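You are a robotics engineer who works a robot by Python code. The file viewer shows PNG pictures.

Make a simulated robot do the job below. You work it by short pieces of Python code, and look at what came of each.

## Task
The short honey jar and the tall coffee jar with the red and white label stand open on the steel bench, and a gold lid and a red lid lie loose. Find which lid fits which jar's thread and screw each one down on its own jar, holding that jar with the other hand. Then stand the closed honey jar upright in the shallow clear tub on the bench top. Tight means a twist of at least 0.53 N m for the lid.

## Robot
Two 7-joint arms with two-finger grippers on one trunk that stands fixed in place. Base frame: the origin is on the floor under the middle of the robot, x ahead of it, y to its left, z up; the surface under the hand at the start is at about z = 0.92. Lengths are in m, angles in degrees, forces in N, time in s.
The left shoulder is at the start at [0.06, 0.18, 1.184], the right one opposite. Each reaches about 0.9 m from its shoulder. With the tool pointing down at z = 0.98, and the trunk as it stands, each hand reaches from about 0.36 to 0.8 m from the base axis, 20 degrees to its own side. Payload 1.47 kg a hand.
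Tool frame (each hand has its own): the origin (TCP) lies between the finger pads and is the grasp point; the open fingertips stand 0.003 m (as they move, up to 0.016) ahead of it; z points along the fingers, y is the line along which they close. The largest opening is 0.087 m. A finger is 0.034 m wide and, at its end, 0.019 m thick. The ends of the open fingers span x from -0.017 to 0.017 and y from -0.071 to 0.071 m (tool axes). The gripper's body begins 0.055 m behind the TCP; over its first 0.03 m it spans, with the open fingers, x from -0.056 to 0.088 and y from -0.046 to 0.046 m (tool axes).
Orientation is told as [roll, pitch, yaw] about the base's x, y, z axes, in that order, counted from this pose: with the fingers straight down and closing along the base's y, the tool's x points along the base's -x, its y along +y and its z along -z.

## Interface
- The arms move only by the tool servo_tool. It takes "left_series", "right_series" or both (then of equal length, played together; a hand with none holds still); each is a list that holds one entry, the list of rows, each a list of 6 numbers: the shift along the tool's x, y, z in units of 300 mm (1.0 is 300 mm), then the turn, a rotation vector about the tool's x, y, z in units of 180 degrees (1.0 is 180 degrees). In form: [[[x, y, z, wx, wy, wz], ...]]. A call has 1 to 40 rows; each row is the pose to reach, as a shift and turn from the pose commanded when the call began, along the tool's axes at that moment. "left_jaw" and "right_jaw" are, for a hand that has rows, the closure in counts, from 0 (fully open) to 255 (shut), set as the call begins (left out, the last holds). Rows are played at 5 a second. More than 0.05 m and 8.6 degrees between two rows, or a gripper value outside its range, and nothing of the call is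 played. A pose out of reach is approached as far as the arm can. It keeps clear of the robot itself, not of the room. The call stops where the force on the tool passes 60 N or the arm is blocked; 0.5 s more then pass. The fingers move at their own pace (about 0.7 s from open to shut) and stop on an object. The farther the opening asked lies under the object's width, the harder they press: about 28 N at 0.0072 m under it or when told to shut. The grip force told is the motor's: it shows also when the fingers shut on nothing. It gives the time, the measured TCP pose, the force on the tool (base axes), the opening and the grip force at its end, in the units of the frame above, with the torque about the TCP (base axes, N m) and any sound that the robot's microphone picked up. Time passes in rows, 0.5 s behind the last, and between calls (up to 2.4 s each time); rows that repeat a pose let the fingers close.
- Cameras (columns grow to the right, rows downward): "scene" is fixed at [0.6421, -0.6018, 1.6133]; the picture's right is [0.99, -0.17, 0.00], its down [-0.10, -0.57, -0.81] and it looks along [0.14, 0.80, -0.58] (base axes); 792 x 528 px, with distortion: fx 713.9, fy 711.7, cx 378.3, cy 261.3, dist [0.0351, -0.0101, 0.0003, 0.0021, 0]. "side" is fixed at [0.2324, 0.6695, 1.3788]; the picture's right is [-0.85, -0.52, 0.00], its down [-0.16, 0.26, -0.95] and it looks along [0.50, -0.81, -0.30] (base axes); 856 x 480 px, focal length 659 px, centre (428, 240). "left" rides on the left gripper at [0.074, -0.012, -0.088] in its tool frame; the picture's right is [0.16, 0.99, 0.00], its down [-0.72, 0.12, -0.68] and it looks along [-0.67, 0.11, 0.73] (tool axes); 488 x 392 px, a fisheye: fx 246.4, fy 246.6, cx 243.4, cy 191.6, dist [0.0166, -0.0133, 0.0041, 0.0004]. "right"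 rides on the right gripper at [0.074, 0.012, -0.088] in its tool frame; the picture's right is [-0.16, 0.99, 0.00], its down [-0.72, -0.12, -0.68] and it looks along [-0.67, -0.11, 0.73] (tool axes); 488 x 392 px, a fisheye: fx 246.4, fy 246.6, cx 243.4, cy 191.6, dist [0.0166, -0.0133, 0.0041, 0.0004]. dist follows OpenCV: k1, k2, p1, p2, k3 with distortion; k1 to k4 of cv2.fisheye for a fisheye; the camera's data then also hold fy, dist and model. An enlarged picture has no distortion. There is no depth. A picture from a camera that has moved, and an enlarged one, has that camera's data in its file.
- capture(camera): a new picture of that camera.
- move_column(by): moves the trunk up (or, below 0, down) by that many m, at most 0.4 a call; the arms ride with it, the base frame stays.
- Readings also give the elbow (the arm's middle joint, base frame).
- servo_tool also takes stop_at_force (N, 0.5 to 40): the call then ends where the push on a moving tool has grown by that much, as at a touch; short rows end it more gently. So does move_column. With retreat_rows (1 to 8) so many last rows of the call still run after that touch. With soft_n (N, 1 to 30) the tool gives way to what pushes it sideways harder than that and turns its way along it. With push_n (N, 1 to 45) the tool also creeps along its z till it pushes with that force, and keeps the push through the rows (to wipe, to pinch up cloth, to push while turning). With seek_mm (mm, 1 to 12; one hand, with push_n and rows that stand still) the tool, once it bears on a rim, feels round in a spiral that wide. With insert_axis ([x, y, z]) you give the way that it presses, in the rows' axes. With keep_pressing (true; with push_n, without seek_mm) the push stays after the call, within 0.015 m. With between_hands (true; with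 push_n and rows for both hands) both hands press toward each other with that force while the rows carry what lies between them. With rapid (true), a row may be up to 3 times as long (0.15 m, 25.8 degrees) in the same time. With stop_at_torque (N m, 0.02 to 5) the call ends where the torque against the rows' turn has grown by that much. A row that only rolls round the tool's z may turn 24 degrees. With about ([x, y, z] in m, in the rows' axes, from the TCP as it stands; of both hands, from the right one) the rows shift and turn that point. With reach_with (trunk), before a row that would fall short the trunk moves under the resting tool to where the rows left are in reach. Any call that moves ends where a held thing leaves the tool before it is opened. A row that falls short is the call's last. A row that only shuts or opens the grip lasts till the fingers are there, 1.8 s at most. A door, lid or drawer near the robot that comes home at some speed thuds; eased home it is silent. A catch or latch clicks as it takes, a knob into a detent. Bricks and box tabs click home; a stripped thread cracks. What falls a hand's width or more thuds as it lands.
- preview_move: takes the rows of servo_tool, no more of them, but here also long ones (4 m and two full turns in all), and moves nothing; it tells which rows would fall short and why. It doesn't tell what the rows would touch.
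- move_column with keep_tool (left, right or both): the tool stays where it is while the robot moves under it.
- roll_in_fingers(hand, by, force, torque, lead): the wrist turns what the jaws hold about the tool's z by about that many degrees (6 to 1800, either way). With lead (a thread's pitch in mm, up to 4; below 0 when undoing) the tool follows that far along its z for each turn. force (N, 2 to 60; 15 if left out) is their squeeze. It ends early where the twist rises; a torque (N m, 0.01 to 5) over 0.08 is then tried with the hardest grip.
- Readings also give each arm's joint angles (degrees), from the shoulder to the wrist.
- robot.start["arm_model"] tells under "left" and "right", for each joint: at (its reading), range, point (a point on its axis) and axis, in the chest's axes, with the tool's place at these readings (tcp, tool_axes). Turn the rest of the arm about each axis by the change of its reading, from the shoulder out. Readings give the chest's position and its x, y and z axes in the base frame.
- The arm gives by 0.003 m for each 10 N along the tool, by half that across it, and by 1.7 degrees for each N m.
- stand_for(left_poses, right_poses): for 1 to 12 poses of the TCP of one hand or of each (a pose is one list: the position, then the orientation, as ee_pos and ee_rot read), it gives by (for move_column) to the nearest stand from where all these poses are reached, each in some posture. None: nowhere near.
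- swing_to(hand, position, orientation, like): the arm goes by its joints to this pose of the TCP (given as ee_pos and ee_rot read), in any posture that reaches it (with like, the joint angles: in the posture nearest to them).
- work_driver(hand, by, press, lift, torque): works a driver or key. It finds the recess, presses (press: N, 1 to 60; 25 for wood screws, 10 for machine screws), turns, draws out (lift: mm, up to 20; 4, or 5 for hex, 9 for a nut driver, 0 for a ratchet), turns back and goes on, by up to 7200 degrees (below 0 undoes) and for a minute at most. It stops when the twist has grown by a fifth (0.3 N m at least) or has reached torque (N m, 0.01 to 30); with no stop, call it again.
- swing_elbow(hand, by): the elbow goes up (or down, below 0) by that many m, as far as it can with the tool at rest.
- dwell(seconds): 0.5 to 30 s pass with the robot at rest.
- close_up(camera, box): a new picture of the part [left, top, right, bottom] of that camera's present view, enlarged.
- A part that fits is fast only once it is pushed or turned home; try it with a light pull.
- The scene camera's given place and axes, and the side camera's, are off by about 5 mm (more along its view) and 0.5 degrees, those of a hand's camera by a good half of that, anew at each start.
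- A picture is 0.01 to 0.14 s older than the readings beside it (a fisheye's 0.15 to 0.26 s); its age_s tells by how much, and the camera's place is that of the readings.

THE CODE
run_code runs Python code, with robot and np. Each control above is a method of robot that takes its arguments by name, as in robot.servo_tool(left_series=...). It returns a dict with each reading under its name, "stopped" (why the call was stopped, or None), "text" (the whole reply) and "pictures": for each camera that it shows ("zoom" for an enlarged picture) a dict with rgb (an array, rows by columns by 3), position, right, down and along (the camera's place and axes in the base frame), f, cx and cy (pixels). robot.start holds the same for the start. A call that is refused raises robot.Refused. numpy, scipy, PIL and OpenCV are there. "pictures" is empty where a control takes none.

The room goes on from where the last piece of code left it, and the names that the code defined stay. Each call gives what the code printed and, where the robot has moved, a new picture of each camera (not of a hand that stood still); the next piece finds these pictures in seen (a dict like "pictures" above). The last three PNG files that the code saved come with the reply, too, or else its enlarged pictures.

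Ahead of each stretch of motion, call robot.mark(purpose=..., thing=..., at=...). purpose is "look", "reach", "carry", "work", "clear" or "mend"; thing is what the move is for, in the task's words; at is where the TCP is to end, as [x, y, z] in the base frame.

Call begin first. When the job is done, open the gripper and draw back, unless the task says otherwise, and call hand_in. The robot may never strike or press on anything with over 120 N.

Request:
begin()

```text
The code runs in /workdir/runs/start0.
time: 0.0
left_ee_pos: [0.5411, 0.3294, 1.225]
left_ee_rot: [0.0, 0.0, 0.0]
left_wrist_force: [1.0, 1.2, 0.3]
left_moment: [0.01, -0.01, 0.02]
left_opening: 0.0869
left_grip_force: 0.0
left_joint angles: [8.0, 18.8, 1.0, 88.2, -21.4, 71.7, -0.5]
left_elbow: [0.2092, 0.3163, 1.4889]
right_ee_pos: [0.5122, -0.1913, 1.2171]
right_ee_rot: [0.0, -0.1, -0.1]
right_wrist_force: [-0.2, -0.4, -0.4]
right_moment: [0.04, 0.01, 0.03]
right_opening: 0.0866
right_grip_force: 0.0
right_joint angles: [-8.1, 16.8, 0.5, 100.8, -21.8, 67.1, 17.9]
right_elbow: [0.1977, -0.2775, 1.5098]
trunk travel left (down, up): [-0.183, 0.047]
chest position: [0.0291, 0.0014, 1.1842]
chest axes: [[1.0, 0.0, 0.0], [0.0, 1.0, 0.0], [0.0, 0.0, 1.0]]
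at 0 s; pictures: scene, right, left, side
```

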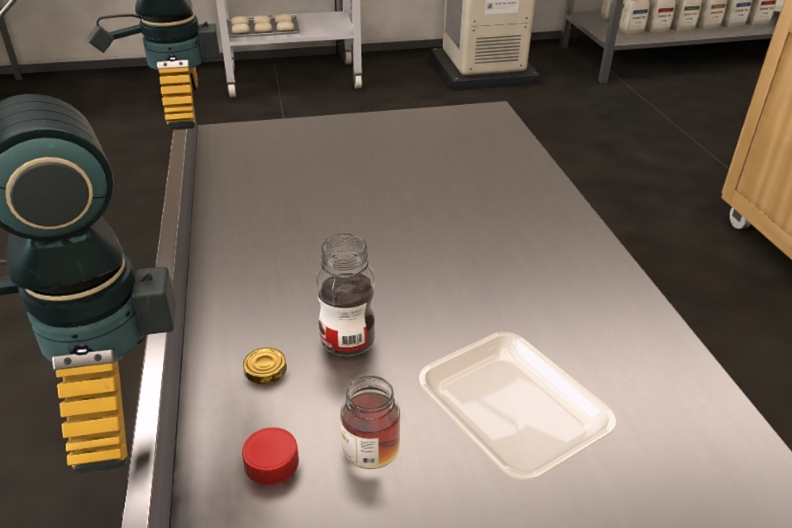

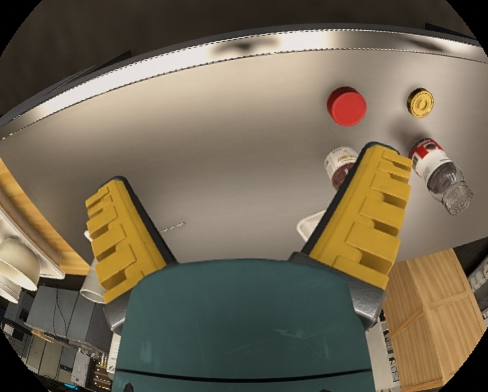

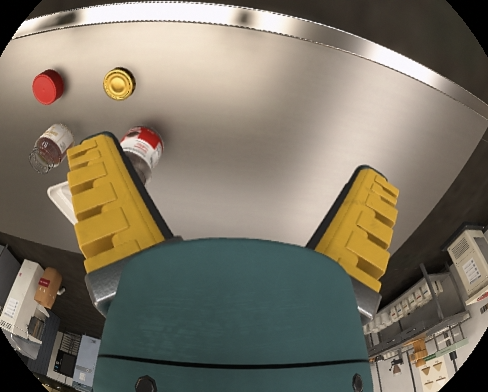

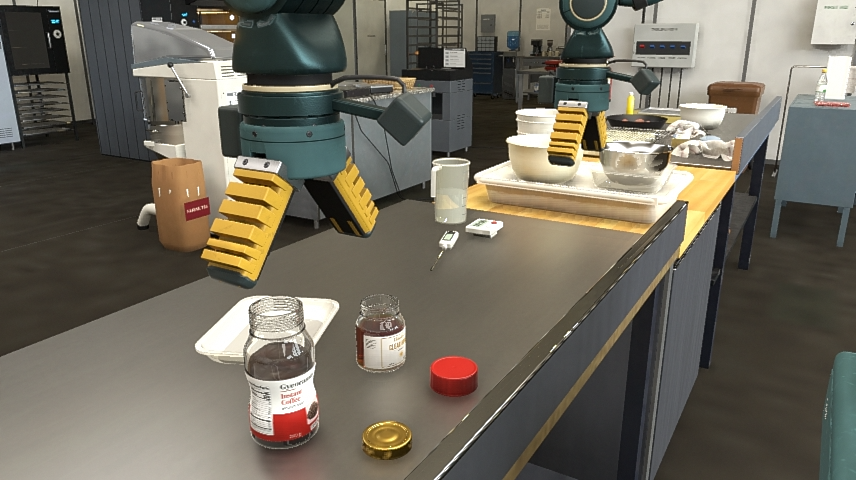

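```python
import json
print({k:(v if k not in('pictures',) else list(v)) for k,v in robot.start.items() if k!='text'})
for k,p in robot.start['pictures'].items():
    print(k,{a:(b if a!='rgb' else b.shape) for a,b in p.items()})
z1=robot.close_up(camera='scene',box=[225,220,435,500])
z2=robot.close_up(camera='side',box=[225,280,495,470])
for z in (z1,z2):
    print(z['text']); print({a:(b if a!='rgb' else b.shape) for a,b in z['pictures']['zoom'].items()})
```

```text
{'stopped': None, 'time': 0.0, 'left_ee_pos': [0.5411, 0.3294, 1.225], 'left_ee_rot': [0.0, 0.0, 0.0], 'left_wrist_force': [1.0, 1.2, 0.3], 'left_moment': [0.01, -0.01, 0.02], 'left_opening': 0.0869, 'left_grip_force': 0.0, 'left_joint angles': [8.0, 18.8, 1.0, 88.2, -21.4, 71.7, -0.5], 'left_elbow': [0.2092, 0.3163, 1.4889], 'right_ee_pos': [0.5122, -0.1913, 1.2171], 'right_ee_rot': [0.0, -0.1, -0.1], 'right_wrist_force': [-0.2, -0.4, -0.4], 'right_moment': [0.04, 0.01, 0.03], 'right_opening': 0.0866, 'right_grip_force': 0.0, 'right_joint angles': [-8.1, 16.8, 0.5, 100.8, -21.8, 67.1, 17.9], 'right_elbow': [0.1977, -0.2775, 1.5098], 'trunk travel left (down, up)': [-0.183, 0.047], 'chest position': [0.0291, 0.0014, 1.1842], 'chest axes': [[1.0, 0.0, 0.0], [0.0, 1.0, 0.0], [0.0, 0.0, 1.0]], 'pictures': ['scene', 'right', 'left', 'side'], 'arm_model': {'left': {'at': [7.98, 18.8, 1.03, 88.19, -21.36, 71.7, -0.48], 'range': [[-129.0, 129.0], [-84.0, 118.0], [-147.0, 147.0], [2.0, 147.0], [-164.0, 164.0], [-115.0, 115.0], [-172.0, 172.0]], 'point': [[0.03, 0.1229, -0.1556], [0.03, 0.1797, 0.0], [0.0649, 0.2197, 0.0954], [0.1814, 0.313, 0.3053], [0.2944, 0.3276, 0.3047], [0.5113, 0.3294, 0.233], [0.5113, 0.3294, 0.163]], 'axis': [[0.0, 0.3429, 0.9394], [-0.1389, 0.9303, -0.3396], [-0.3192, -0.3667, -0.8739],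 [-0.1221, 0.9304, -0.3457], [-0.9494, -0.008, 0.3139], [-0.0084, 1.0, 0.0], [-0.0001, 0.0, 1.0]], 'slides': [False, False, False, False, False, False, False], 'tcp': [0.5113, 0.3295, 0.0406], 'tool_axes': [[-1.0, 0.0, -0.0001], [0.0, 1.0, 0.0], [0.0001, 0.0, -1.0]]}, 'right': {'at': [-8.07, 16.76, 0.49, 100.77, -21.76, 67.13, 17.9], 'range': [[-129.0, 129.0], [-84.0, 118.0], [-147.0, 147.0], [2.0, 147.0], [-164.0, 164.0], [-115.0, 115.0], [-172.0, 172.0]], 'point': [[0.03, -0.1229, -0.1556], [0.03, -0.1797, 0.0], [0.0612, -0.2114, 0.0998], [0.1694, -0.2766, 0.3242], [0.2809, -0.2553, 0.3145], [0.4812, -0.1906, 0.2257], [0.4812, -0.1906, 0.1557]], 'axis': [[0.0, 0.3429, -0.9394], [-0.1403, 0.9301, 0.3395], [0.2854, -0.2903, 0.9134], [-0.1484, 0.9281, 0.3414], [0.8769, 0.2831, -0.3885], [-0.3073, 0.9516, -0.0001], [0.0001, -0.0001, -1.0]], 'slides': [False, False, False, False, False, False, False], 'tcp': [0.4812, -0.1906, 0.0333], 'tool_axes': [[-1.0, 0.0001, -0.0001], [0.0001, 1.0, -0.0001], [0.0001, -0.0001, -1.0]]}}}
scene {'position': array([ 0.6421, -0.6018,  1.6133]), 'right': array([ 0.9858, -0.1677,  0.    ]), 'down': array([-0.0976, -0.5739, -0.8131]), 'along': array([ 0.1364,  0.8016, -0.5821]), 'f': 713.9, 'cx': 378.3, 'cy': 261.3, 'fy': 711.7, 'dist': array([ 0.0351, -0.0101,  0.0003,  0.0021,  0.    ]), 'model': 'radial', 'age_s': 0.092, 'rgb': (528, 792, 3)}
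right {'position': array([ 0.4371, -0.1803,  1.3057]), 'right': array([1.578e-01, 9.874e-01, 8.000e-04]), 'down': array([ 0.7226, -0.1161,  0.6815]), 'along': array([ 0.673 , -0.1069, -0.7319]), 'f': 246.4, 'cx': 243.4, 'cy': 191.6, 'fy': 246.6, 'dist': array([ 0.0166, -0.0133,  0.0041,  0.0004]), 'model': 'fisheye', 'age_s': 0.209, 'rgb': (392, 488, 3)}
left {'position': array([0.4675, 0.3182, 1.3121]), 'right': array([-1.567e-01,  9.876e-01, -2.000e-04]), 'down': array([0.7231, 0.1149, 0.6812]), 'along': array([ 0.6728,  0.1066, -0.7321]), 'f': 246.4, 'cx': 243.4, 'cy': 191.6, 'fy': 246.6, 'dist': array([ 0.0166, -0.0133,  0.0041,  0.0004]), 'model': 'fisheye', 'age_s': 0.232, 'rgb': (392, 488, 3)}
side {'position': array([0.2324, 0.6695, 1.3788]), 'right': array([-0.8544, -0.5196,  0.    ]), 'down': array([-0.1565,  0.2574, -0.9536]), 'along': array([ 0.4954, -0.8148, -0.3012]), 'f': 659.4, 'cx': 428.0, 'cy': 240.0, 'age_s': 0.116, 'rgb': (480, 856, 3)}
1.87 times; it has an f, cx and cy of its own
{'position': array([ 0.6421, -0.6018,  1.6133]), 'right': array([ 0.9858, -0.1677,  0.    ]), 'down': array([-0.0976, -0.5739, -0.8131]), 'along': array([ 0.1364,  0.8016, -0.5821]), 'f': 1335.5, 'cx': 486.2, 'cy': 77.4, 'age_s': 0.092, 'rgb': (524, 792, 3)}
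2.53 times; it has an f, cx and cy of its own
{'position': array([0.2324, 0.6695, 1.3788]), 'right': array([-0.8544, -0.5196,  0.    ]), 'down': array([-0.1565,  0.2574, -0.9536]), 'along': array([ 0.4954, -0.8148, -0.3012]), 'f': 1665.8, 'cx': 599.8, 'cy': -101.1, 'age_s': 0.116, 'rgb': (480, 856, 3)}
at 0 s; pictures: 002_zoom.png, 003_zoom.png
```

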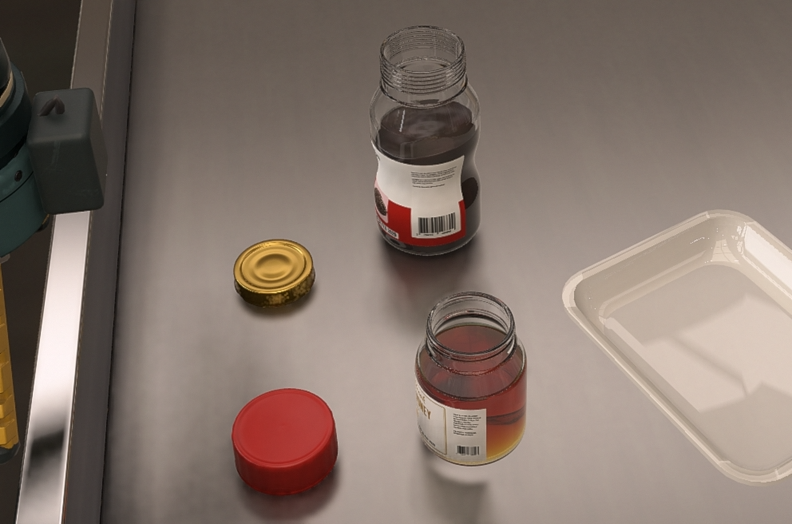

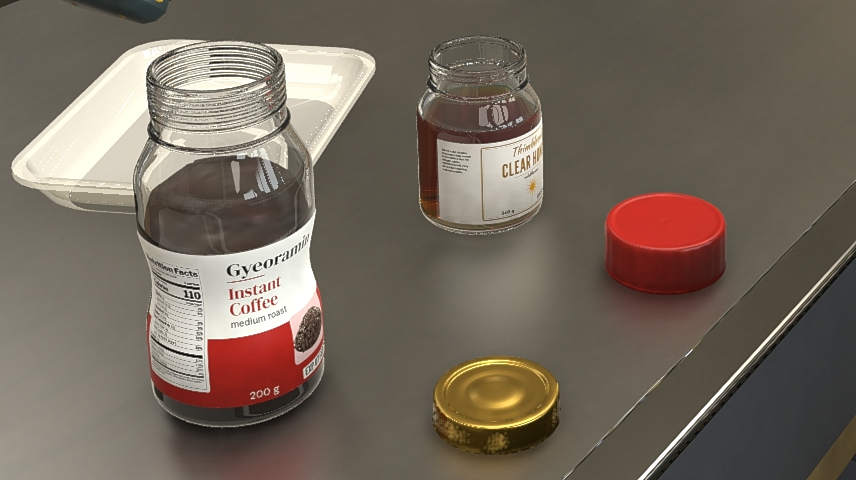

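```python
import cv2
from PIL import Image, ImageDraw
from scipy.optimize import least_squares
from scipy.spatial.transform import Rotation as Rot
def proj(c,P):
    P=np.atleast_2d(np.array(P,float))-c['position']
    x=P@c['right'];y=P@c['down'];z=P@c['along']
    fx=c['f'];fy=c.get('fy',fx)
    m=c.get('model')
    if m=='fisheye':
        r=np.hypot(x,y);th=np.arctan2(r,z);k=c['dist']
        td=th*(1+k[0]*th**2+k[1]*th**4+k[2]*th**6+k[3]*th**8)
        a=td*x/np.maximum(r,1e-9);b=td*y/np.maximum(r,1e-9)
    else:
        a=x/z;b=y/z
        if m=='radial':
            k1,k2,p1,p2,k3=c['dist'];r2=a*a+b*b
            g=1+k1*r2+k2*r2**2+k3*r2**3
            a,b=a*g+2*p1*a*b+p2*(r2+2*a*a), b*g+p1*(r2+2*b*b)+2*p2*a*b
    return np.stack([c['cx']+fx*a,c['cy']+fy*b],1)
def ray(c,u,v):
    fx=c['f'];fy=c.get('fy',fx);m=c.get('model')
    K=np.array([[fx,0,c['cx']],[0,fy,c['cy']],[0,0,1.]])
    if m=='fisheye':
        a=(u-c['cx'])/fx;b=(v-c['cy'])/fy;td=np.hypot(a,b);th=td;k=c['dist']
        for i in range(20): th=td/(1+k[0]*th**2+k[1]*th**4+k[2]*th**6+k[3]*th**8)
        d=np.array([np.sin(th)*a/td,np.sin(th)*b/td,np.cos(th)])
    elif m=='radial':
        a,b=cv2.undistortPoints(np.array([[[u,v]]],float),K,np.array(c['dist']))[0,0]; d=np.array([a,b,1])
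    else: d=np.array([(u-c['cx'])/fx,(v-c['cy'])/fy,1])
    d=d[0]*c['right']+d[1]*c['down']+d[2]*c['along']
    return d/np.linalg.norm(d)
def onz(c,u,v,z):
    d=ray(c,u,v);return c['position']+d*(z-c['position'][2])/d[2]
def tri(obs):
    A=np.zeros((3,3));b=np.zeros(3)
    for c,u,v in obs:
        d=ray(c,u,v);M=np.eye(3)-np.outer(d,d);A+=M;b+=M@c['position']
    p=np.linalg.solve(A,b)
    return p,[float(np.linalg.norm(np.cross(p-c['position'],ray(c,u,v)))) for c,u,v in obs]
S0=robot.start['pictures']
Z1=z1['pictures']['zoom'];Z2=z2['pictures']['zoom']
for n,a,b in [('coffee rim',(422,47),(215,64)),('honey rim',(471,322),(477,52)),('gold',(274,265),(497,387)),('red',(284,428),(665,219))]:
    print(n,tri([(Z1,*a),(Z2,*b)]))
ZZ={}
def zoom(name,cam,box,save=True):
    z=robot.close_up(camera=cam,box=box)['pictures']['zoom'];ZZ[name]=z
    if save: Image.fromarray(z['rgb']).save(name+'.png')
    return z
zoom('sc_cof','scene',[290,225,410,305])
zoom('sd_cof','side',[215,285,340,355])
zoom('sd_hon','side',[305,288,465,378]);
```

```text
coffee rim (array([0.7302951 , 0.17411044, 1.08455003]), [0.0032346648531395503, 0.0032346648531395667])
honey rim (array([ 0.7330333 , -0.02902552,  1.01695237]), [0.0038466414952328253, 0.003846641495232803])
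gold (array([0.61213183, 0.12904318, 0.93498735]), [0.003604733938136632, 0.0036047339381366484])
red (array([ 0.61355125, -0.03218377,  0.94599249]), [0.004169888556679645, 0.004169888556679975])
at 0 s; pictures: sc_cof.png, sd_cof.png, sd_hon.png
```

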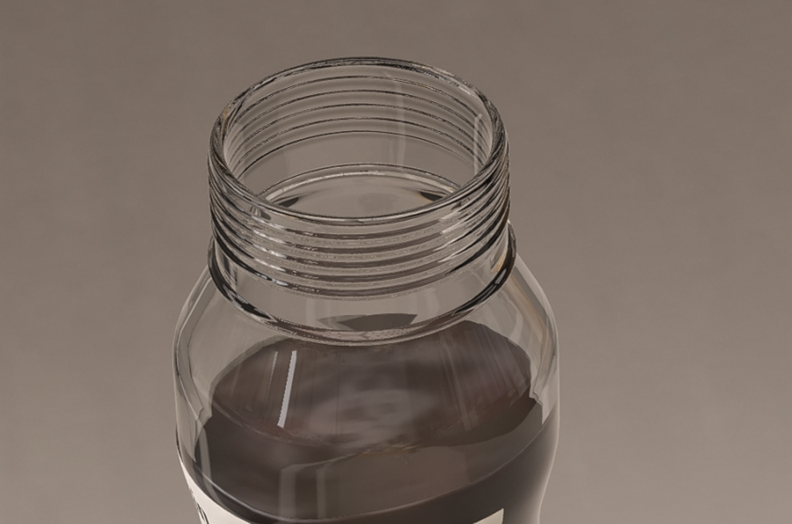

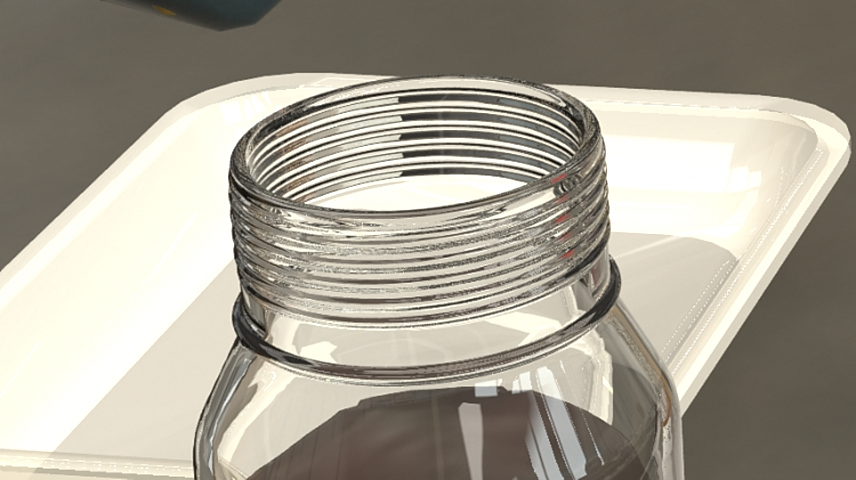

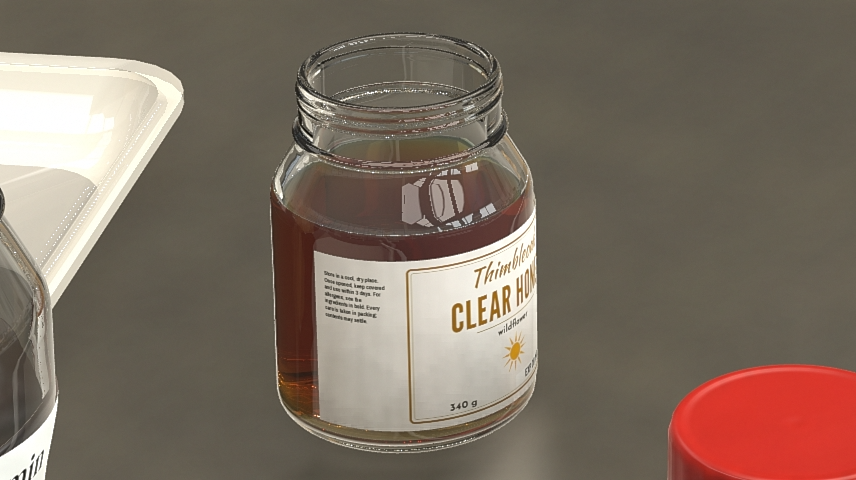

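```python
zoom('sc_hon','scene',[296,368,446,473])
zoom('sc_gold','scene',[210,328,320,402])
zoom('sc_red','scene',[215,418,325,492]);
```

```text
at 0 s; pictures: sc_hon.png, sc_gold.png, sc_red.png
```

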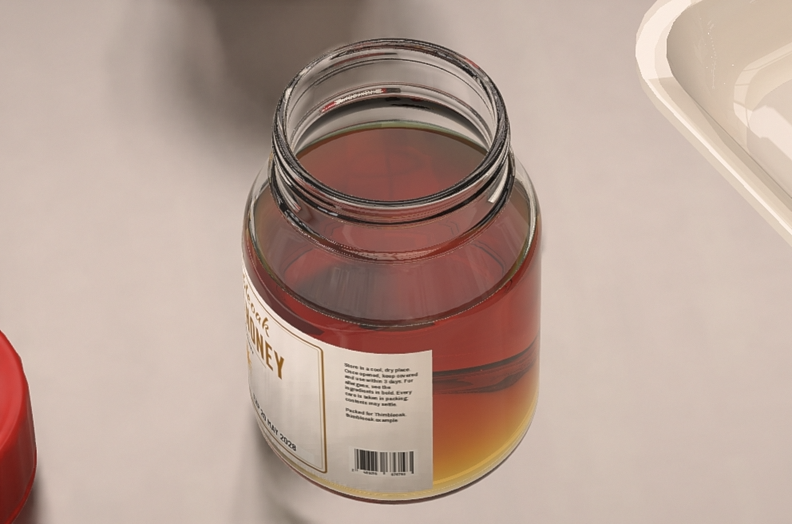

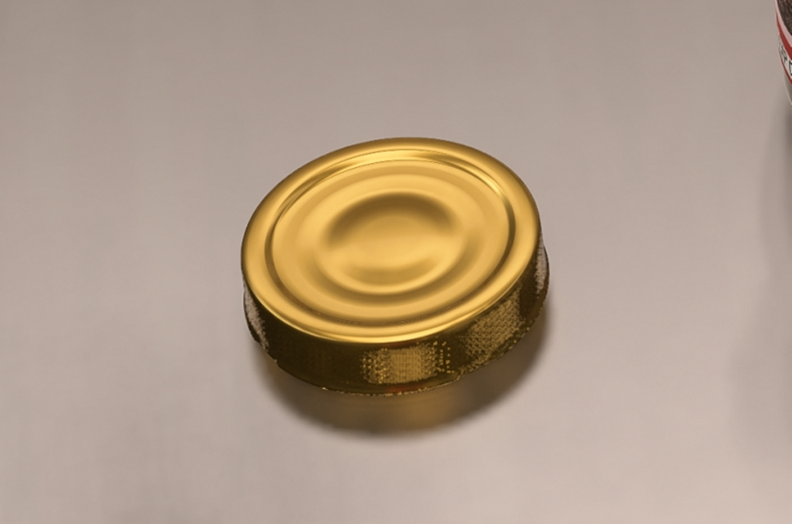

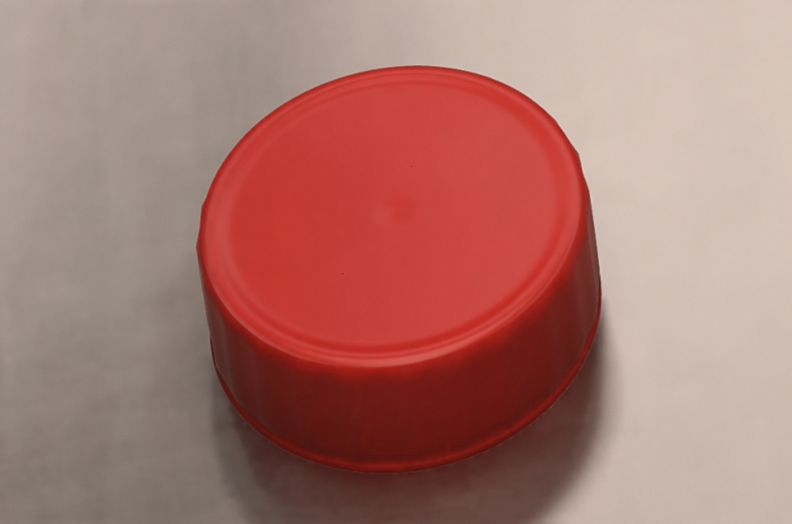

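```python
zoom('sd_gold','side',[325,405,450,475])
zoom('sd_red','side',[392,342,517,412])
zoom('sd_cofall','side',[140,288,440,456]);
```

```text
at 0 s; pictures: sd_gold.png, sd_red.png, sd_cofall.png
```

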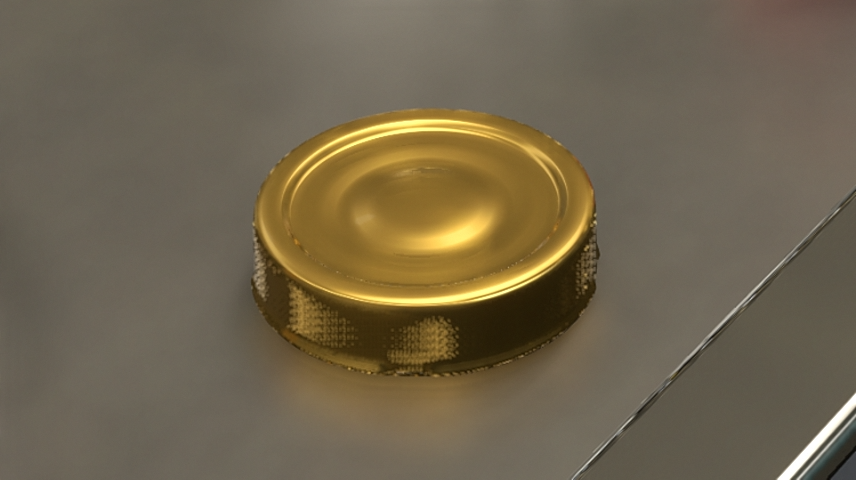

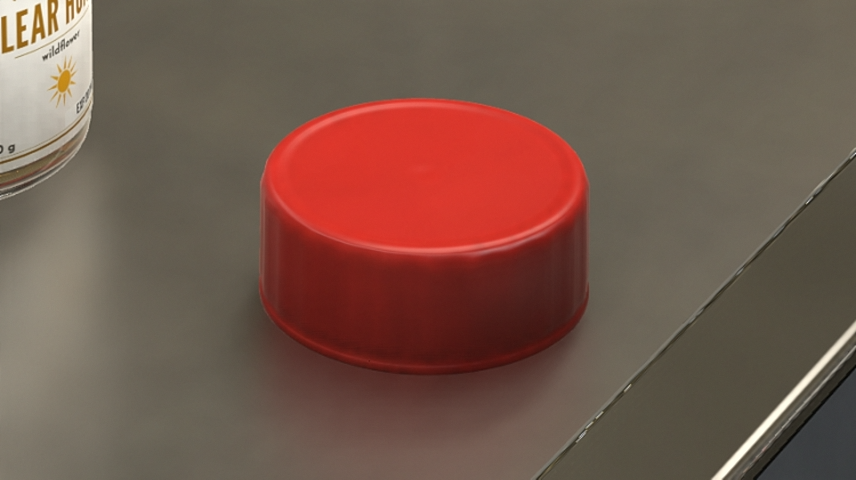

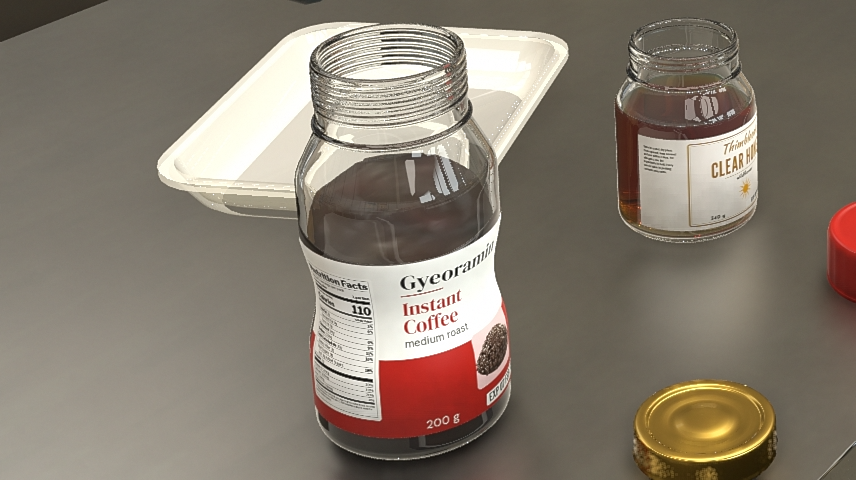

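```python
zoom('r_a','right',[310,70,488,225])
zoom('l_a','left',[15,55,185,190])
zoom('sc_tub','scene',[400,320,640,490]);
```

```text
at 0 s; pictures: r_a.png, l_a.png, sc_tub.png
```

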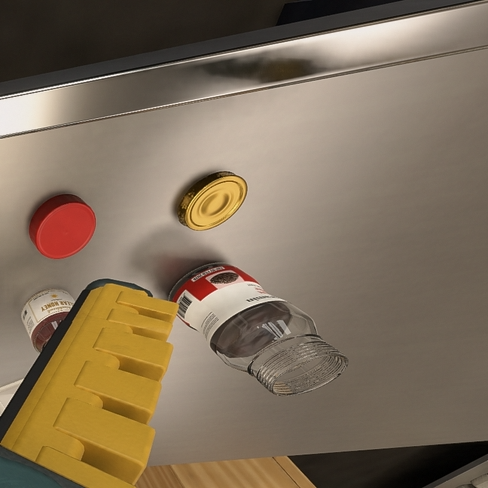

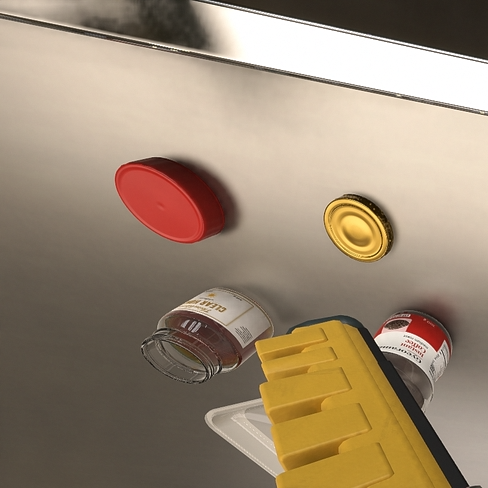

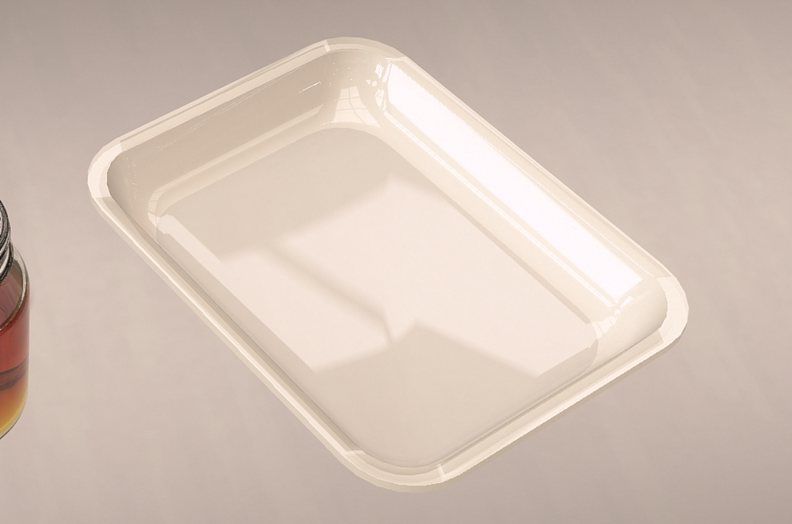

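```python
def corr(c,p):
    R=Rot.from_rotvec(p[3:]).as_matrix();d=dict(c)
    d['position']=c['position']+p[:3]
    for k in('right','down','along'): d[k]=R@c[k]
    return d
camof=lambda n:{'sc':0,'sd':1,'r_':2,'l_':3}[n[:2]]
# unknown: xy of 4 objects, circles (z,r)
objs=['cof','hon','gold','red']
circ={ # name:(obj,z0,r0,{img:pts})
'cof_top':(0,1.084,.029,{'sc_cof':[(360,57),(210,146),(508,138),(360,226)],'sd_cof':[(230,175),(602,133),(440,76),(380,222)]}),
'hon_top':(1,1.017,.026,{'sc_hon':[(392,38),(273,128),(510,122),(392,208)],'sd_hon':[(400,33),(298,78),(501,71),(400,115)]}),
'gold_top':(2,.935,.027,{'sc_gold':[(400,137),(241,255),(541,222),(380,344)],'sd_gold':[(425,108),(254,210),(595,205),(425,306)]}),
'red_top':(3,.946,.032,{'sc_red':[(412,66),(200,235),(584,190),(375,368)],'sd_red':[(420,98),(263,178),(588,180),(425,254)]}),
'gold_bot':(2,None,.028,{'sc_gold':[(375,394),(244,305),(549,272)],'sd_gold':[(425,376),(252,282),(597,280)]}),
'red_bot':(3,None,.033,{'sc_red':[(385,472),(215,370),(602,305)],'sd_red':[(425,375),(259,290),(589,295)]}),
'hon_bot':(1,None,.030,{'sc_hon':[(385,504),(290,466),(490,472)],'sd_hon':[(400,453),(320,438),(490,432)]}),
'cof_bot':(0,None,.033,{'sd_cofall':[(400,461),(335,445),(480,437)]}),
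}
cent={'cof_top':{'r_a':(311,373)},'hon_top':{'l_a':(174,362)},'gold_top':{'r_a':(217,202),'l_a':(356,229)},'red_top':{'r_a':(66,230),'l_a':(160,205),'sc_red':(393,212),'sd_red':(424,169)}}
names=list(circ)
def unpack(x): return x[:24].reshape(4,6),x[24:32].reshape(4,2),x[32],x[33:].reshape(-1,2)
def res(x):
    cp,xy,zt,zr=unpack(x);r=[]
    for i,s in enumerate([1,1,.55,.55]): r+=list(cp[i,:3]/(.004*s))+list(cp[i,3:]/(np.radians(.35)*s))
    r.append((zt-.92)/.004)
    for j,n in enumerate(names):
        o,z0,r0,ob=circ[n];z=zr[j,0] if z0 else zt+(.002 if o<2 else .0005)
        if not z0:r.append(zr[j,0])
        for im,pts in ob.items():
            c=corr(ZZ[im],cp[camof(im)])
            for p in pts: r.append((np.linalg.norm(onz(c,*p,z)[:2]-xy[o])-zr[j,1])/.0005)
        for im,p in cent.get(n,{}).items():
            c=corr(ZZ[im],cp[camof(im)]); r+=list((onz(c,*p,z)[:2]-xy[o])/.001)
    return np.array(r)
x0=np.r_[np.zeros(24),.73,.174,.733,-.029,.612,.129,.613,-.032,.92,np.array([[circ[n][1] or 0,circ[n][2]] for n in names]).ravel()]
s=least_squares(res,x0,x_scale=.001);cp,xy,zt,zr=unpack(s.x)
np.set_printoptions(precision=4,suppress=True,linewidth=150)
sd=np.sqrt(np.diag(np.linalg.inv(s.jac.T@s.jac)))
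print(s.cost,cp,xy,zt,sd[24:33],sep='\n');print(dict(zip(names,zr)))
CP=cp.copy()
c=corr(ZZ['sc_tub'],CP[0]);c2=corr(ZZ['sd_cofall'],CP[1])
for p in [(88,180),(345,38),(688,305),(415,490),(388,255)]: print(onz(c,*p,.95))
for p in [(150,215),(345,128),(600,335),(400,465)]: print(onz(c,*p,.922))
for p in [(158,172),(330,22),(568,48)]: print(onz(c2,*p,.95))
```

```text
12.321887219969874
[[-0.0008  0.0014 -0.0007  0.0014 -0.0006 -0.0016]
 [-0.0036 -0.0009  0.0003  0.0001  0.0017 -0.0027]
 [-0.0013 -0.0006  0.0008  0.0004  0.0008  0.0003]
 [ 0.0026  0.0004 -0.0009  0.0009 -0.0002  0.0018]]
[[ 0.7288  0.1711]
 [ 0.73   -0.03  ]
 [ 0.6093  0.1294]
 [ 0.61   -0.0313]]
0.9209529439376317
[0.002  0.0019 0.002  0.0018 0.0018 0.0017 0.0018 0.0017 0.0021]
{'cof_top': array([1.0837, 0.0301]), 'hon_top': array([1.0165, 0.027 ]), 'gold_top': array([0.9345, 0.0287]), 'red_top': array([0.9467, 0.0316]), 'gold_bot': array([-0.    ,  0.0293]), 'red_bot': array([0.    , 0.0328]), 'hon_bot': array([0.    , 0.0333]), 'cof_bot': array([0.    , 0.0383])}
[0.8066 0.0478 0.95  ]
[0.9415 0.1165 0.95  ]
[ 1.0261 -0.0602  0.95  ]
[ 0.8899 -0.1266  0.95  ]
[ 0.9176 -0.0145  0.95  ]
[0.8355 0.0499 0.922 ]
[0.9352 0.0877 0.922 ]
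[ 1.0001 -0.0464  0.922 ]
[ 0.8986 -0.0945  0.922 ]
[0.9476 0.1158 0.95  ]
[ 1.0169 -0.0702  0.95  ]
[ 0.8713 -0.113   0.95  ]
at 0 s; pictures: none, as the robot has not moved
```

```python
def toolR(rpy): return Rot.from_euler('xyz',rpy,degrees=True).as_matrix()@np.diag([-1,1,-1.])
def draw(c,polys,name,scale=1):
    im=Image.fromarray(c['rgb']).resize((c['rgb'].shape[1]*scale,c['rgb'].shape[0]*scale),Image.LANCZOS);d=ImageDraw.Draw(im)
    for P,col in polys:
        q=proj(c,P)*scale
        if len(q)==1: d.ellipse([q[0,0]-2,q[0,1]-2,q[0,0]+2,q[0,1]+2],fill=col)
        else: d.line([tuple(a) for a in q],fill=col,width=1)
    im.save(name+'.png')
def circle(p,r,R=np.eye(3)):
    t=np.linspace(0,2*np.pi,73);return np.array(p)+(R@np.stack([r*np.cos(t),r*np.sin(t),0*t])).T
pl=np.array(robot.start['left_ee_pos']);pr=np.array(robot.start['right_ee_pos'])
z=corr(zoom('sd_lh','side',[60,0,590,297],False),CP[1])
draw(z,[(circle(pl+[0,0,h],.04),'red') for h in(.055,.07,.1,.13)]+[([pl],'cyan')],'sd_lh')
z=corr(zoom('sc_rh','scene',[0,80,300,500],False),CP[0])
draw(z,[(circle(pr+[0,0,h],.04),'red') for h in(.055,.07,.1,.13)]+[([pr],'cyan')],'sc_rh')
z=corr(zoom('sd_rh','side',[440,0,790,240],False),CP[1])
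draw(z,[(circle(pr+[0,0,h],.04),'red') for h in(.055,.07,.1,.13)]+[([pr],'cyan')],'sd_rh')
SC=corr(S0['scene'],CP[0]);SD=corr(S0['side'],CP[1])
for zz in (.921,.95,.97,.99,1.01,1.03):
    print(zz,[onz(SC,*p,zz)[:2] for p in [(122,527),(143,527),(171,527)]],[onz(SD,*p,zz)[:2] for p in [(410,479),(432,479),(445,479),(683,202)]],[onz(S0['right'],*p,zz)[:2] for p in [(240,38),(240,56)]])
```

```text
0.921 [array([ 0.4454, -0.0908]), array([ 0.4679, -0.0948]), array([ 0.4979, -0.1001])] [array([0.5535, 0.1675]), array([0.5333, 0.1553]), array([0.5214, 0.148 ]), array([ 0.5461, -1.2465])] [array([ 0.4859, -0.1928]), array([ 0.5141, -0.1975])]
0.95 [array([ 0.4536, -0.1121]), array([ 0.4751, -0.116 ]), array([ 0.5039, -0.1211])] [array([0.5329, 0.1992]), array([0.514 , 0.1878]), array([0.5029, 0.181 ]), array([ 0.526 , -1.1253])] [array([ 0.4822, -0.1919]), array([ 0.5083, -0.1962])]
0.97 [array([ 0.4593, -0.1269]), array([ 0.4802, -0.1306]), array([ 0.508 , -0.1356])] [array([0.5187, 0.2211]), array([0.5007, 0.2102]), array([0.4901, 0.2037]), array([ 0.5121, -1.0416])] [array([ 0.4797, -0.1912]), array([ 0.5043, -0.1953])]
0.99 [array([ 0.4649, -0.1416]), array([ 0.4852, -0.1452]), array([ 0.5122, -0.15  ])] [array([0.5046, 0.243 ]), array([0.4874, 0.2326]), array([0.4773, 0.2264]), array([ 0.4983, -0.958 ])] [array([ 0.4772, -0.1906]), array([ 0.5003, -0.1944])]
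1.01 [array([ 0.4706, -0.1564]), array([ 0.4902, -0.1599]), array([ 0.5163, -0.1645])] [array([0.4904, 0.2649]), array([0.4741, 0.255 ]), array([0.4645, 0.2492]), array([ 0.4844, -0.8744])] [array([ 0.4746, -0.1899]), array([ 0.4963, -0.1935])]
1.03 [array([ 0.4763, -0.1711]), array([ 0.4952, -0.1745]), array([ 0.5205, -0.179 ])] [array([0.4762, 0.2867]), array([0.4608, 0.2774]), array([0.4518, 0.2719]), array([ 0.4706, -0.7908])] [array([ 0.4721, -0.1893]), array([ 0.4923, -0.1926])]
at 0 s; pictures: sd_lh.png, sc_rh.png, sd_rh.png
```

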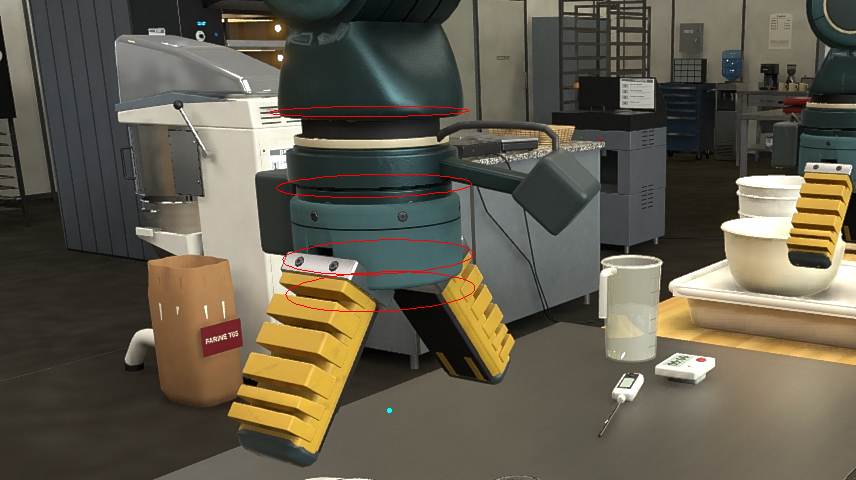

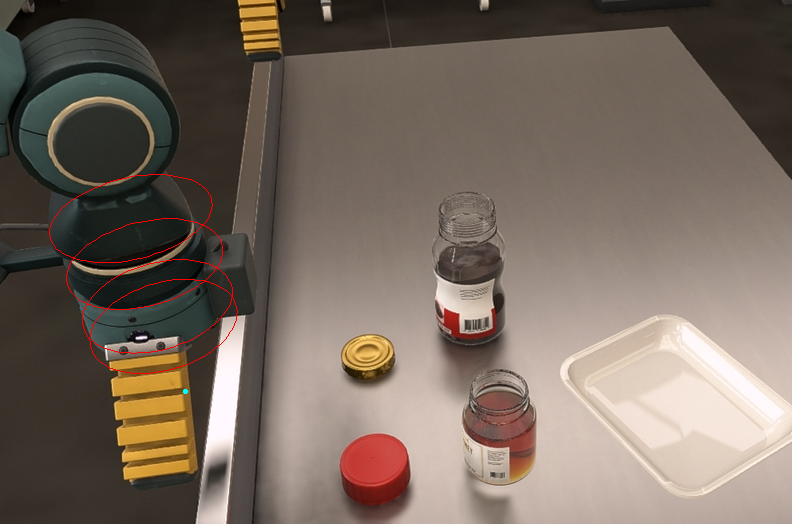

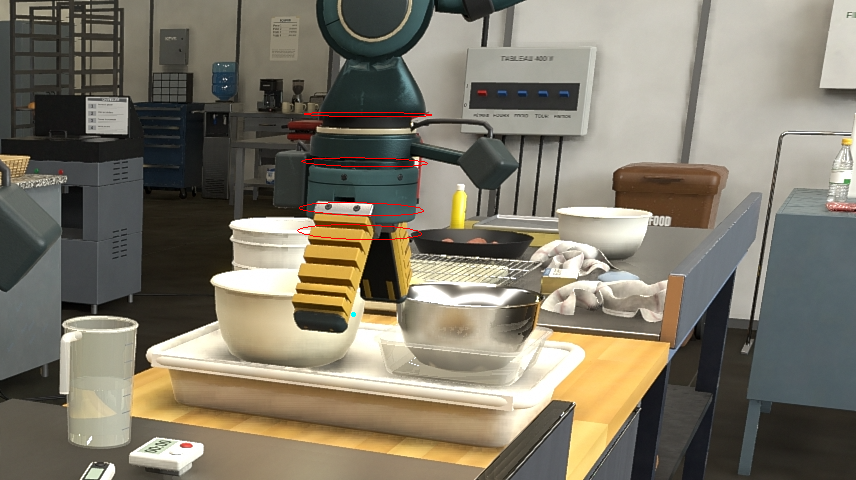

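```python
def onx(c,u,v,x):
    d=ray(c,u,v);return c['position']+d*(x-c['position'][0])/d[0]
c=corr(ZZ['sd_lh'],CP[1])
for p,dx in [((395,290),.017),((448,377),.017),((440,288),-.017),((490,382),-.017),((378,308),-.017),((312,462),-.017)]:
    print(p,onx(c,*p,pl[0]+dx)-pl)
c=S0['left']
for p in [(174,238),(113,135),(100,132),(68,152),(86,272),(308,247),(360,167),(398,188),(380,290)]:
    print(p,onx(c,*p,pl[0]-.017)-pl)
zoom('sd_f','side',[170,140,430,295])
zoom('l_f','left',[50,110,230,290])
zoom('l_f2','left',[270,140,430,310]);
```

```text
(395, 290) [ 0.017  -0.0273  0.048 ]
(448, 377) [ 0.017  -0.0631 -0.0035]
(440, 288) [-0.017  -0.0186  0.0544]
(490, 382) [-0.017  -0.0529  0.0021]
(378, 308) [-0.017   0.0213  0.0535]
(312, 462) [-0.017   0.0638  0.0003]
(174, 238) [-0.017  -0.0217  0.0477]
(113, 135) [-0.017  -0.0609 -0.0015]
(100, 132) [-0.017  -0.0688 -0.0033]
(68, 152) [-0.017  -0.0766  0.0137]
(86, 272) [-0.017  -0.0432  0.0627]
(308, 247) [-0.017   0.0173  0.0465]
(360, 167) [-0.017   0.0548 -0.0015]
(398, 188) [-0.017   0.0732  0.0103]
(380, 290) [-0.017   0.039   0.0616]
at 0 s; pictures: sd_f.png, l_f.png, l_f2.png
```

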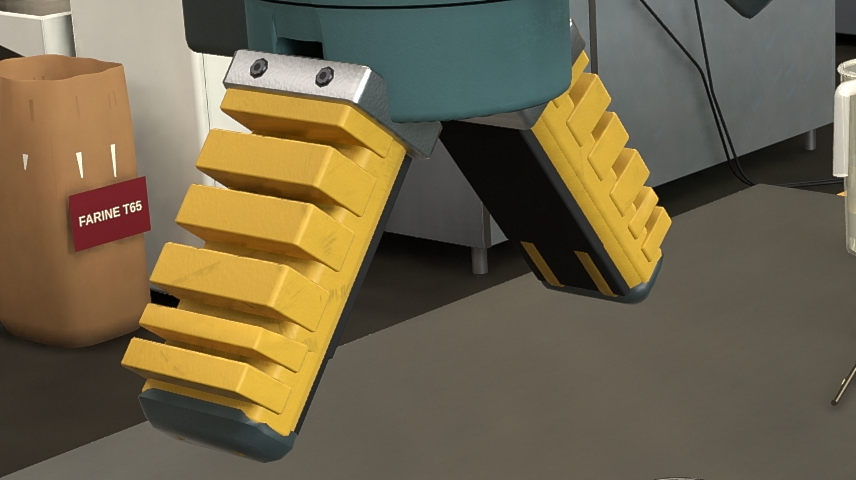

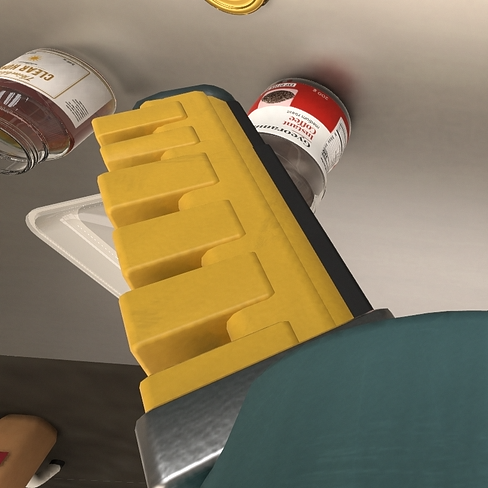

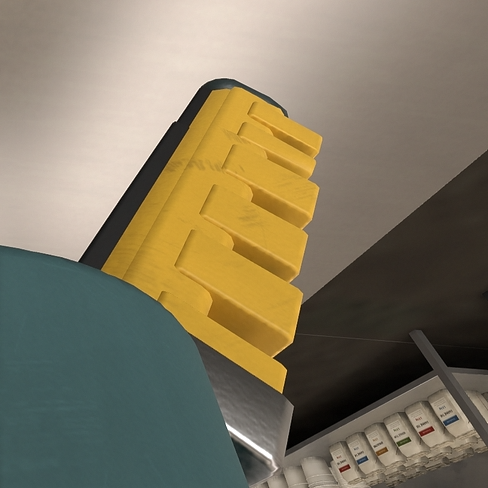

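```python
AM=robot.start['arm_model'];CH0=np.array(robot.start['chest position'])
def fk(h,q,ch=CH0):
    m=AM[h];R=np.eye(3);t=np.zeros(3);pts=[]
    for i in range(7):
        p=np.array(m['point'][i]);a=np.array(m['axis'][i]);a=a/np.linalg.norm(a)
        pts.append(R@p+t+ch)
        Ri=Rot.from_rotvec(a*np.radians(q[i]-m['at'][i])).as_matrix()
        t=t+R@(p-Ri@p);R=R@Ri
    return R@np.array(m['tcp'])+t+ch,R@np.array(m['tool_axes']).T,pts
def ik(h,p,R,q0,ch=CH0,w=1e-5):
    rg=np.array(AM[h]['range']);q0=np.clip(q0,rg[:,0]+.1,rg[:,1]-.1)
    def f(q):
        a,b,_=fk(h,q,ch);return np.r_[a-p,.2*Rot.from_matrix(b@R.T).as_rotvec(),w*(q-q0)]
    s=least_squares(f,q0,bounds=(rg[:,0],rg[:,1]));return s.x,np.linalg.norm(s.fun[:6])
def rpy(R): return Rot.from_matrix(R@np.diag([-1,1,-1.])).as_euler('xyz',degrees=True)
def sideR(yaw,pitch):
    y,p=np.radians([yaw,pitch]);z=np.array([np.cos(y)*np.cos(p),np.sin(y)*np.cos(p),-np.sin(p)])
    x=np.array([np.cos(y)*np.sin(p),np.sin(y)*np.sin(p),np.cos(p)]);return np.stack([x,np.cross(z,x),z],1)
for e in(2,10,20,30,40):
    q=np.array(AM['left']['at']);q[3]=e;_,_,P=fk('left',q);print(e,np.linalg.norm(P[5]-P[1]))
ql=np.array(AM['left']['at']);qr=np.array(AM['right']['at'])
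for p in [(.61,-.031,.94),(.729,.171,1.08),(.729,.171,1.13),(.609,.129,.935),(.73,-.03,1.02),(.73,-.03,1.05),(.70,-.03,1.05)]:
    print('L',p,ik('left',np.array(p),toolR([0,0,0]),ql),robot.stand_for(left_poses=[list(p)+[0,0,0]])['text'])
for p,y in [((.72,.16,1.0),45),((.72,-.04,.98),45),((.72,-.04,.98),30),((.88,-.01,.98),23)]:
  for q0 in ([0,40,0,70,60,-60,120],[0,40,0,70,-60,-60,-120],[0,40,0,70,-120,60,-60],[0,40,0,70,120,60,60]):
    q,e=ik('right',np.array(p),sideR(y,5),np.array(q0,float));print('R',p,y,q.round(),round(e,4),fk('right',q)[2][3])
zoom('sd_tub','side',[180,280,360,381]);
```

```text
2 0.7012389631576349
10 0.7039140333043772
20 0.7024428717898454
30 0.6956341205347375
40 0.6835398493632444
L (0.61, -0.031, 0.94) (array([-20.219 ,  64.7425,  -3.207 ,  77.6545, -22.4095,  46.5043,  35.4554]), np.float64(2.221548841699243e-06)) by: 0.0
L (0.729, 0.171, 1.08) (array([ -3.0616,  61.7329,   0.9208,  44.8658, -21.5249,  75.7075,   9.2976]), np.float64(5.265118104e-06)) by: None
L (0.729, 0.171, 1.13) (array([ -4.4562,  60.3474,   1.2188,  39.6226, -21.2265,  82.4333,   8.3431]), np.float64(7.0897930068372486e-06)) by: None
L (0.609, 0.129, 0.935) (array([ -6.1898,  55.3923,  -4.6081,  88.1856, -25.4011,  40.6325,  23.5162]), np.float64(2.153268751961502e-06)) by: 0.0
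L (0.73, -0.03, 1.02) (array([-17.0473,  86.4258,   1.4151,  15.2436, -20.622 ,  84.8554,  20.2562]), np.float64(9.405910010112722e-05)) by: None
L (0.73, -0.03, 1.05) (array([-17.826 ,  85.4474,   1.9301,  12.4838, -20.9662,  88.4257,  19.796 ]), np.float64(0.0012492853474789908)) by: None
L (0.7, -0.03, 1.05) (array([-18.4465,  70.4147,   1.0182,  43.9549, -20.7955,  73.4591,  26.1919]), np.float64(5.547171996208921e-06)) by: None
R (0.72, 0.16, 1.0) 45 [ -6.  76.  12.  79. -39. -44. 172.] 0.0 [ 0.4177 -0.1517  1.2523]
R (0.72, 0.16, 1.0) 45 [ -22.   76.  -11.   79.  -32.  -53. -171.] 0.0 [ 0.3978 -0.0777  1.2795]
R (0.72, 0.16, 1.0) 45 [  27.  116.   86.   79. -164.   16. -143.] 0.0 [ 0.3664 -0.2328  0.9931]
R (0.72, 0.16, 1.0) 45 [-22.  76. -11.  79. 148.  53.   9.] 0.0 [ 0.3978 -0.0777  1.2795]
R (0.72, -0.04, 0.98) 45 [ 33.  76.  40.  88. -76. -29. 172.] 0.0 [ 0.3733 -0.3659  1.1798]
R (0.72, -0.04, 0.98) 45 [  -2.   68.  -12.   88.  -54.  -63. -166.] 0.0 [ 0.4096 -0.2114  1.2839]
R (0.72, -0.04, 0.98) 45 [  48.   98.   71.   88. -164.   -0. -129.] 0.0 [ 0.3239 -0.3864  1.041 ]
R (0.72, -0.04, 0.98) 45 [ -2.  68. -12.  88. 126.  63.  14.] 0.0 [ 0.4096 -0.2114  1.2839]
R (0.72, -0.04, 0.98) 30 [  7.  66.   5.  94. -35. -57. 170.] 0.0 [ 0.4052 -0.2523  1.2772]
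R (0.72, -0.04, 0.98) 30 [ -12.   69.  -20.   94.  -28.  -67. -172.] 0.0 [ 0.4054 -0.1541  1.2999]
R (0.72, -0.04, 0.98) 30 [  52.  118.   88.   94. -164.   22. -150.] 0.0009 [ 0.286  -0.335   0.9437]
R (0.72, -0.04, 0.98) 30 [ -9.  68. -16.  94. 151.  65.   5.] 0.0 [ 0.4065 -0.1713  1.2989]
R (0.88, -0.01, 0.98) 23 [  7.  89.  24.  44. -44. -26. 172.] 0.0 [ 0.4232 -0.1946  1.1506]
R (0.88, -0.01, 0.98) 23 [  -7.   87.  -12.   44.  -29.  -35. -165.] 0.0 [ 0.4229 -0.1388  1.1774]
R (0.88, -0.01, 0.98) 23 [  20.  113.  101.   44. -164.    5. -148.] 0.0 [ 0.3888 -0.2045  1.0277]
R (0.88, -0.01, 0.98) 23 [ -7.  87. -12.  44. 151.  35.  15.] 0.0 [ 0.4229 -0.1388  1.1774]
at 0 s; pictures: scene, side, sd_tub.png
```

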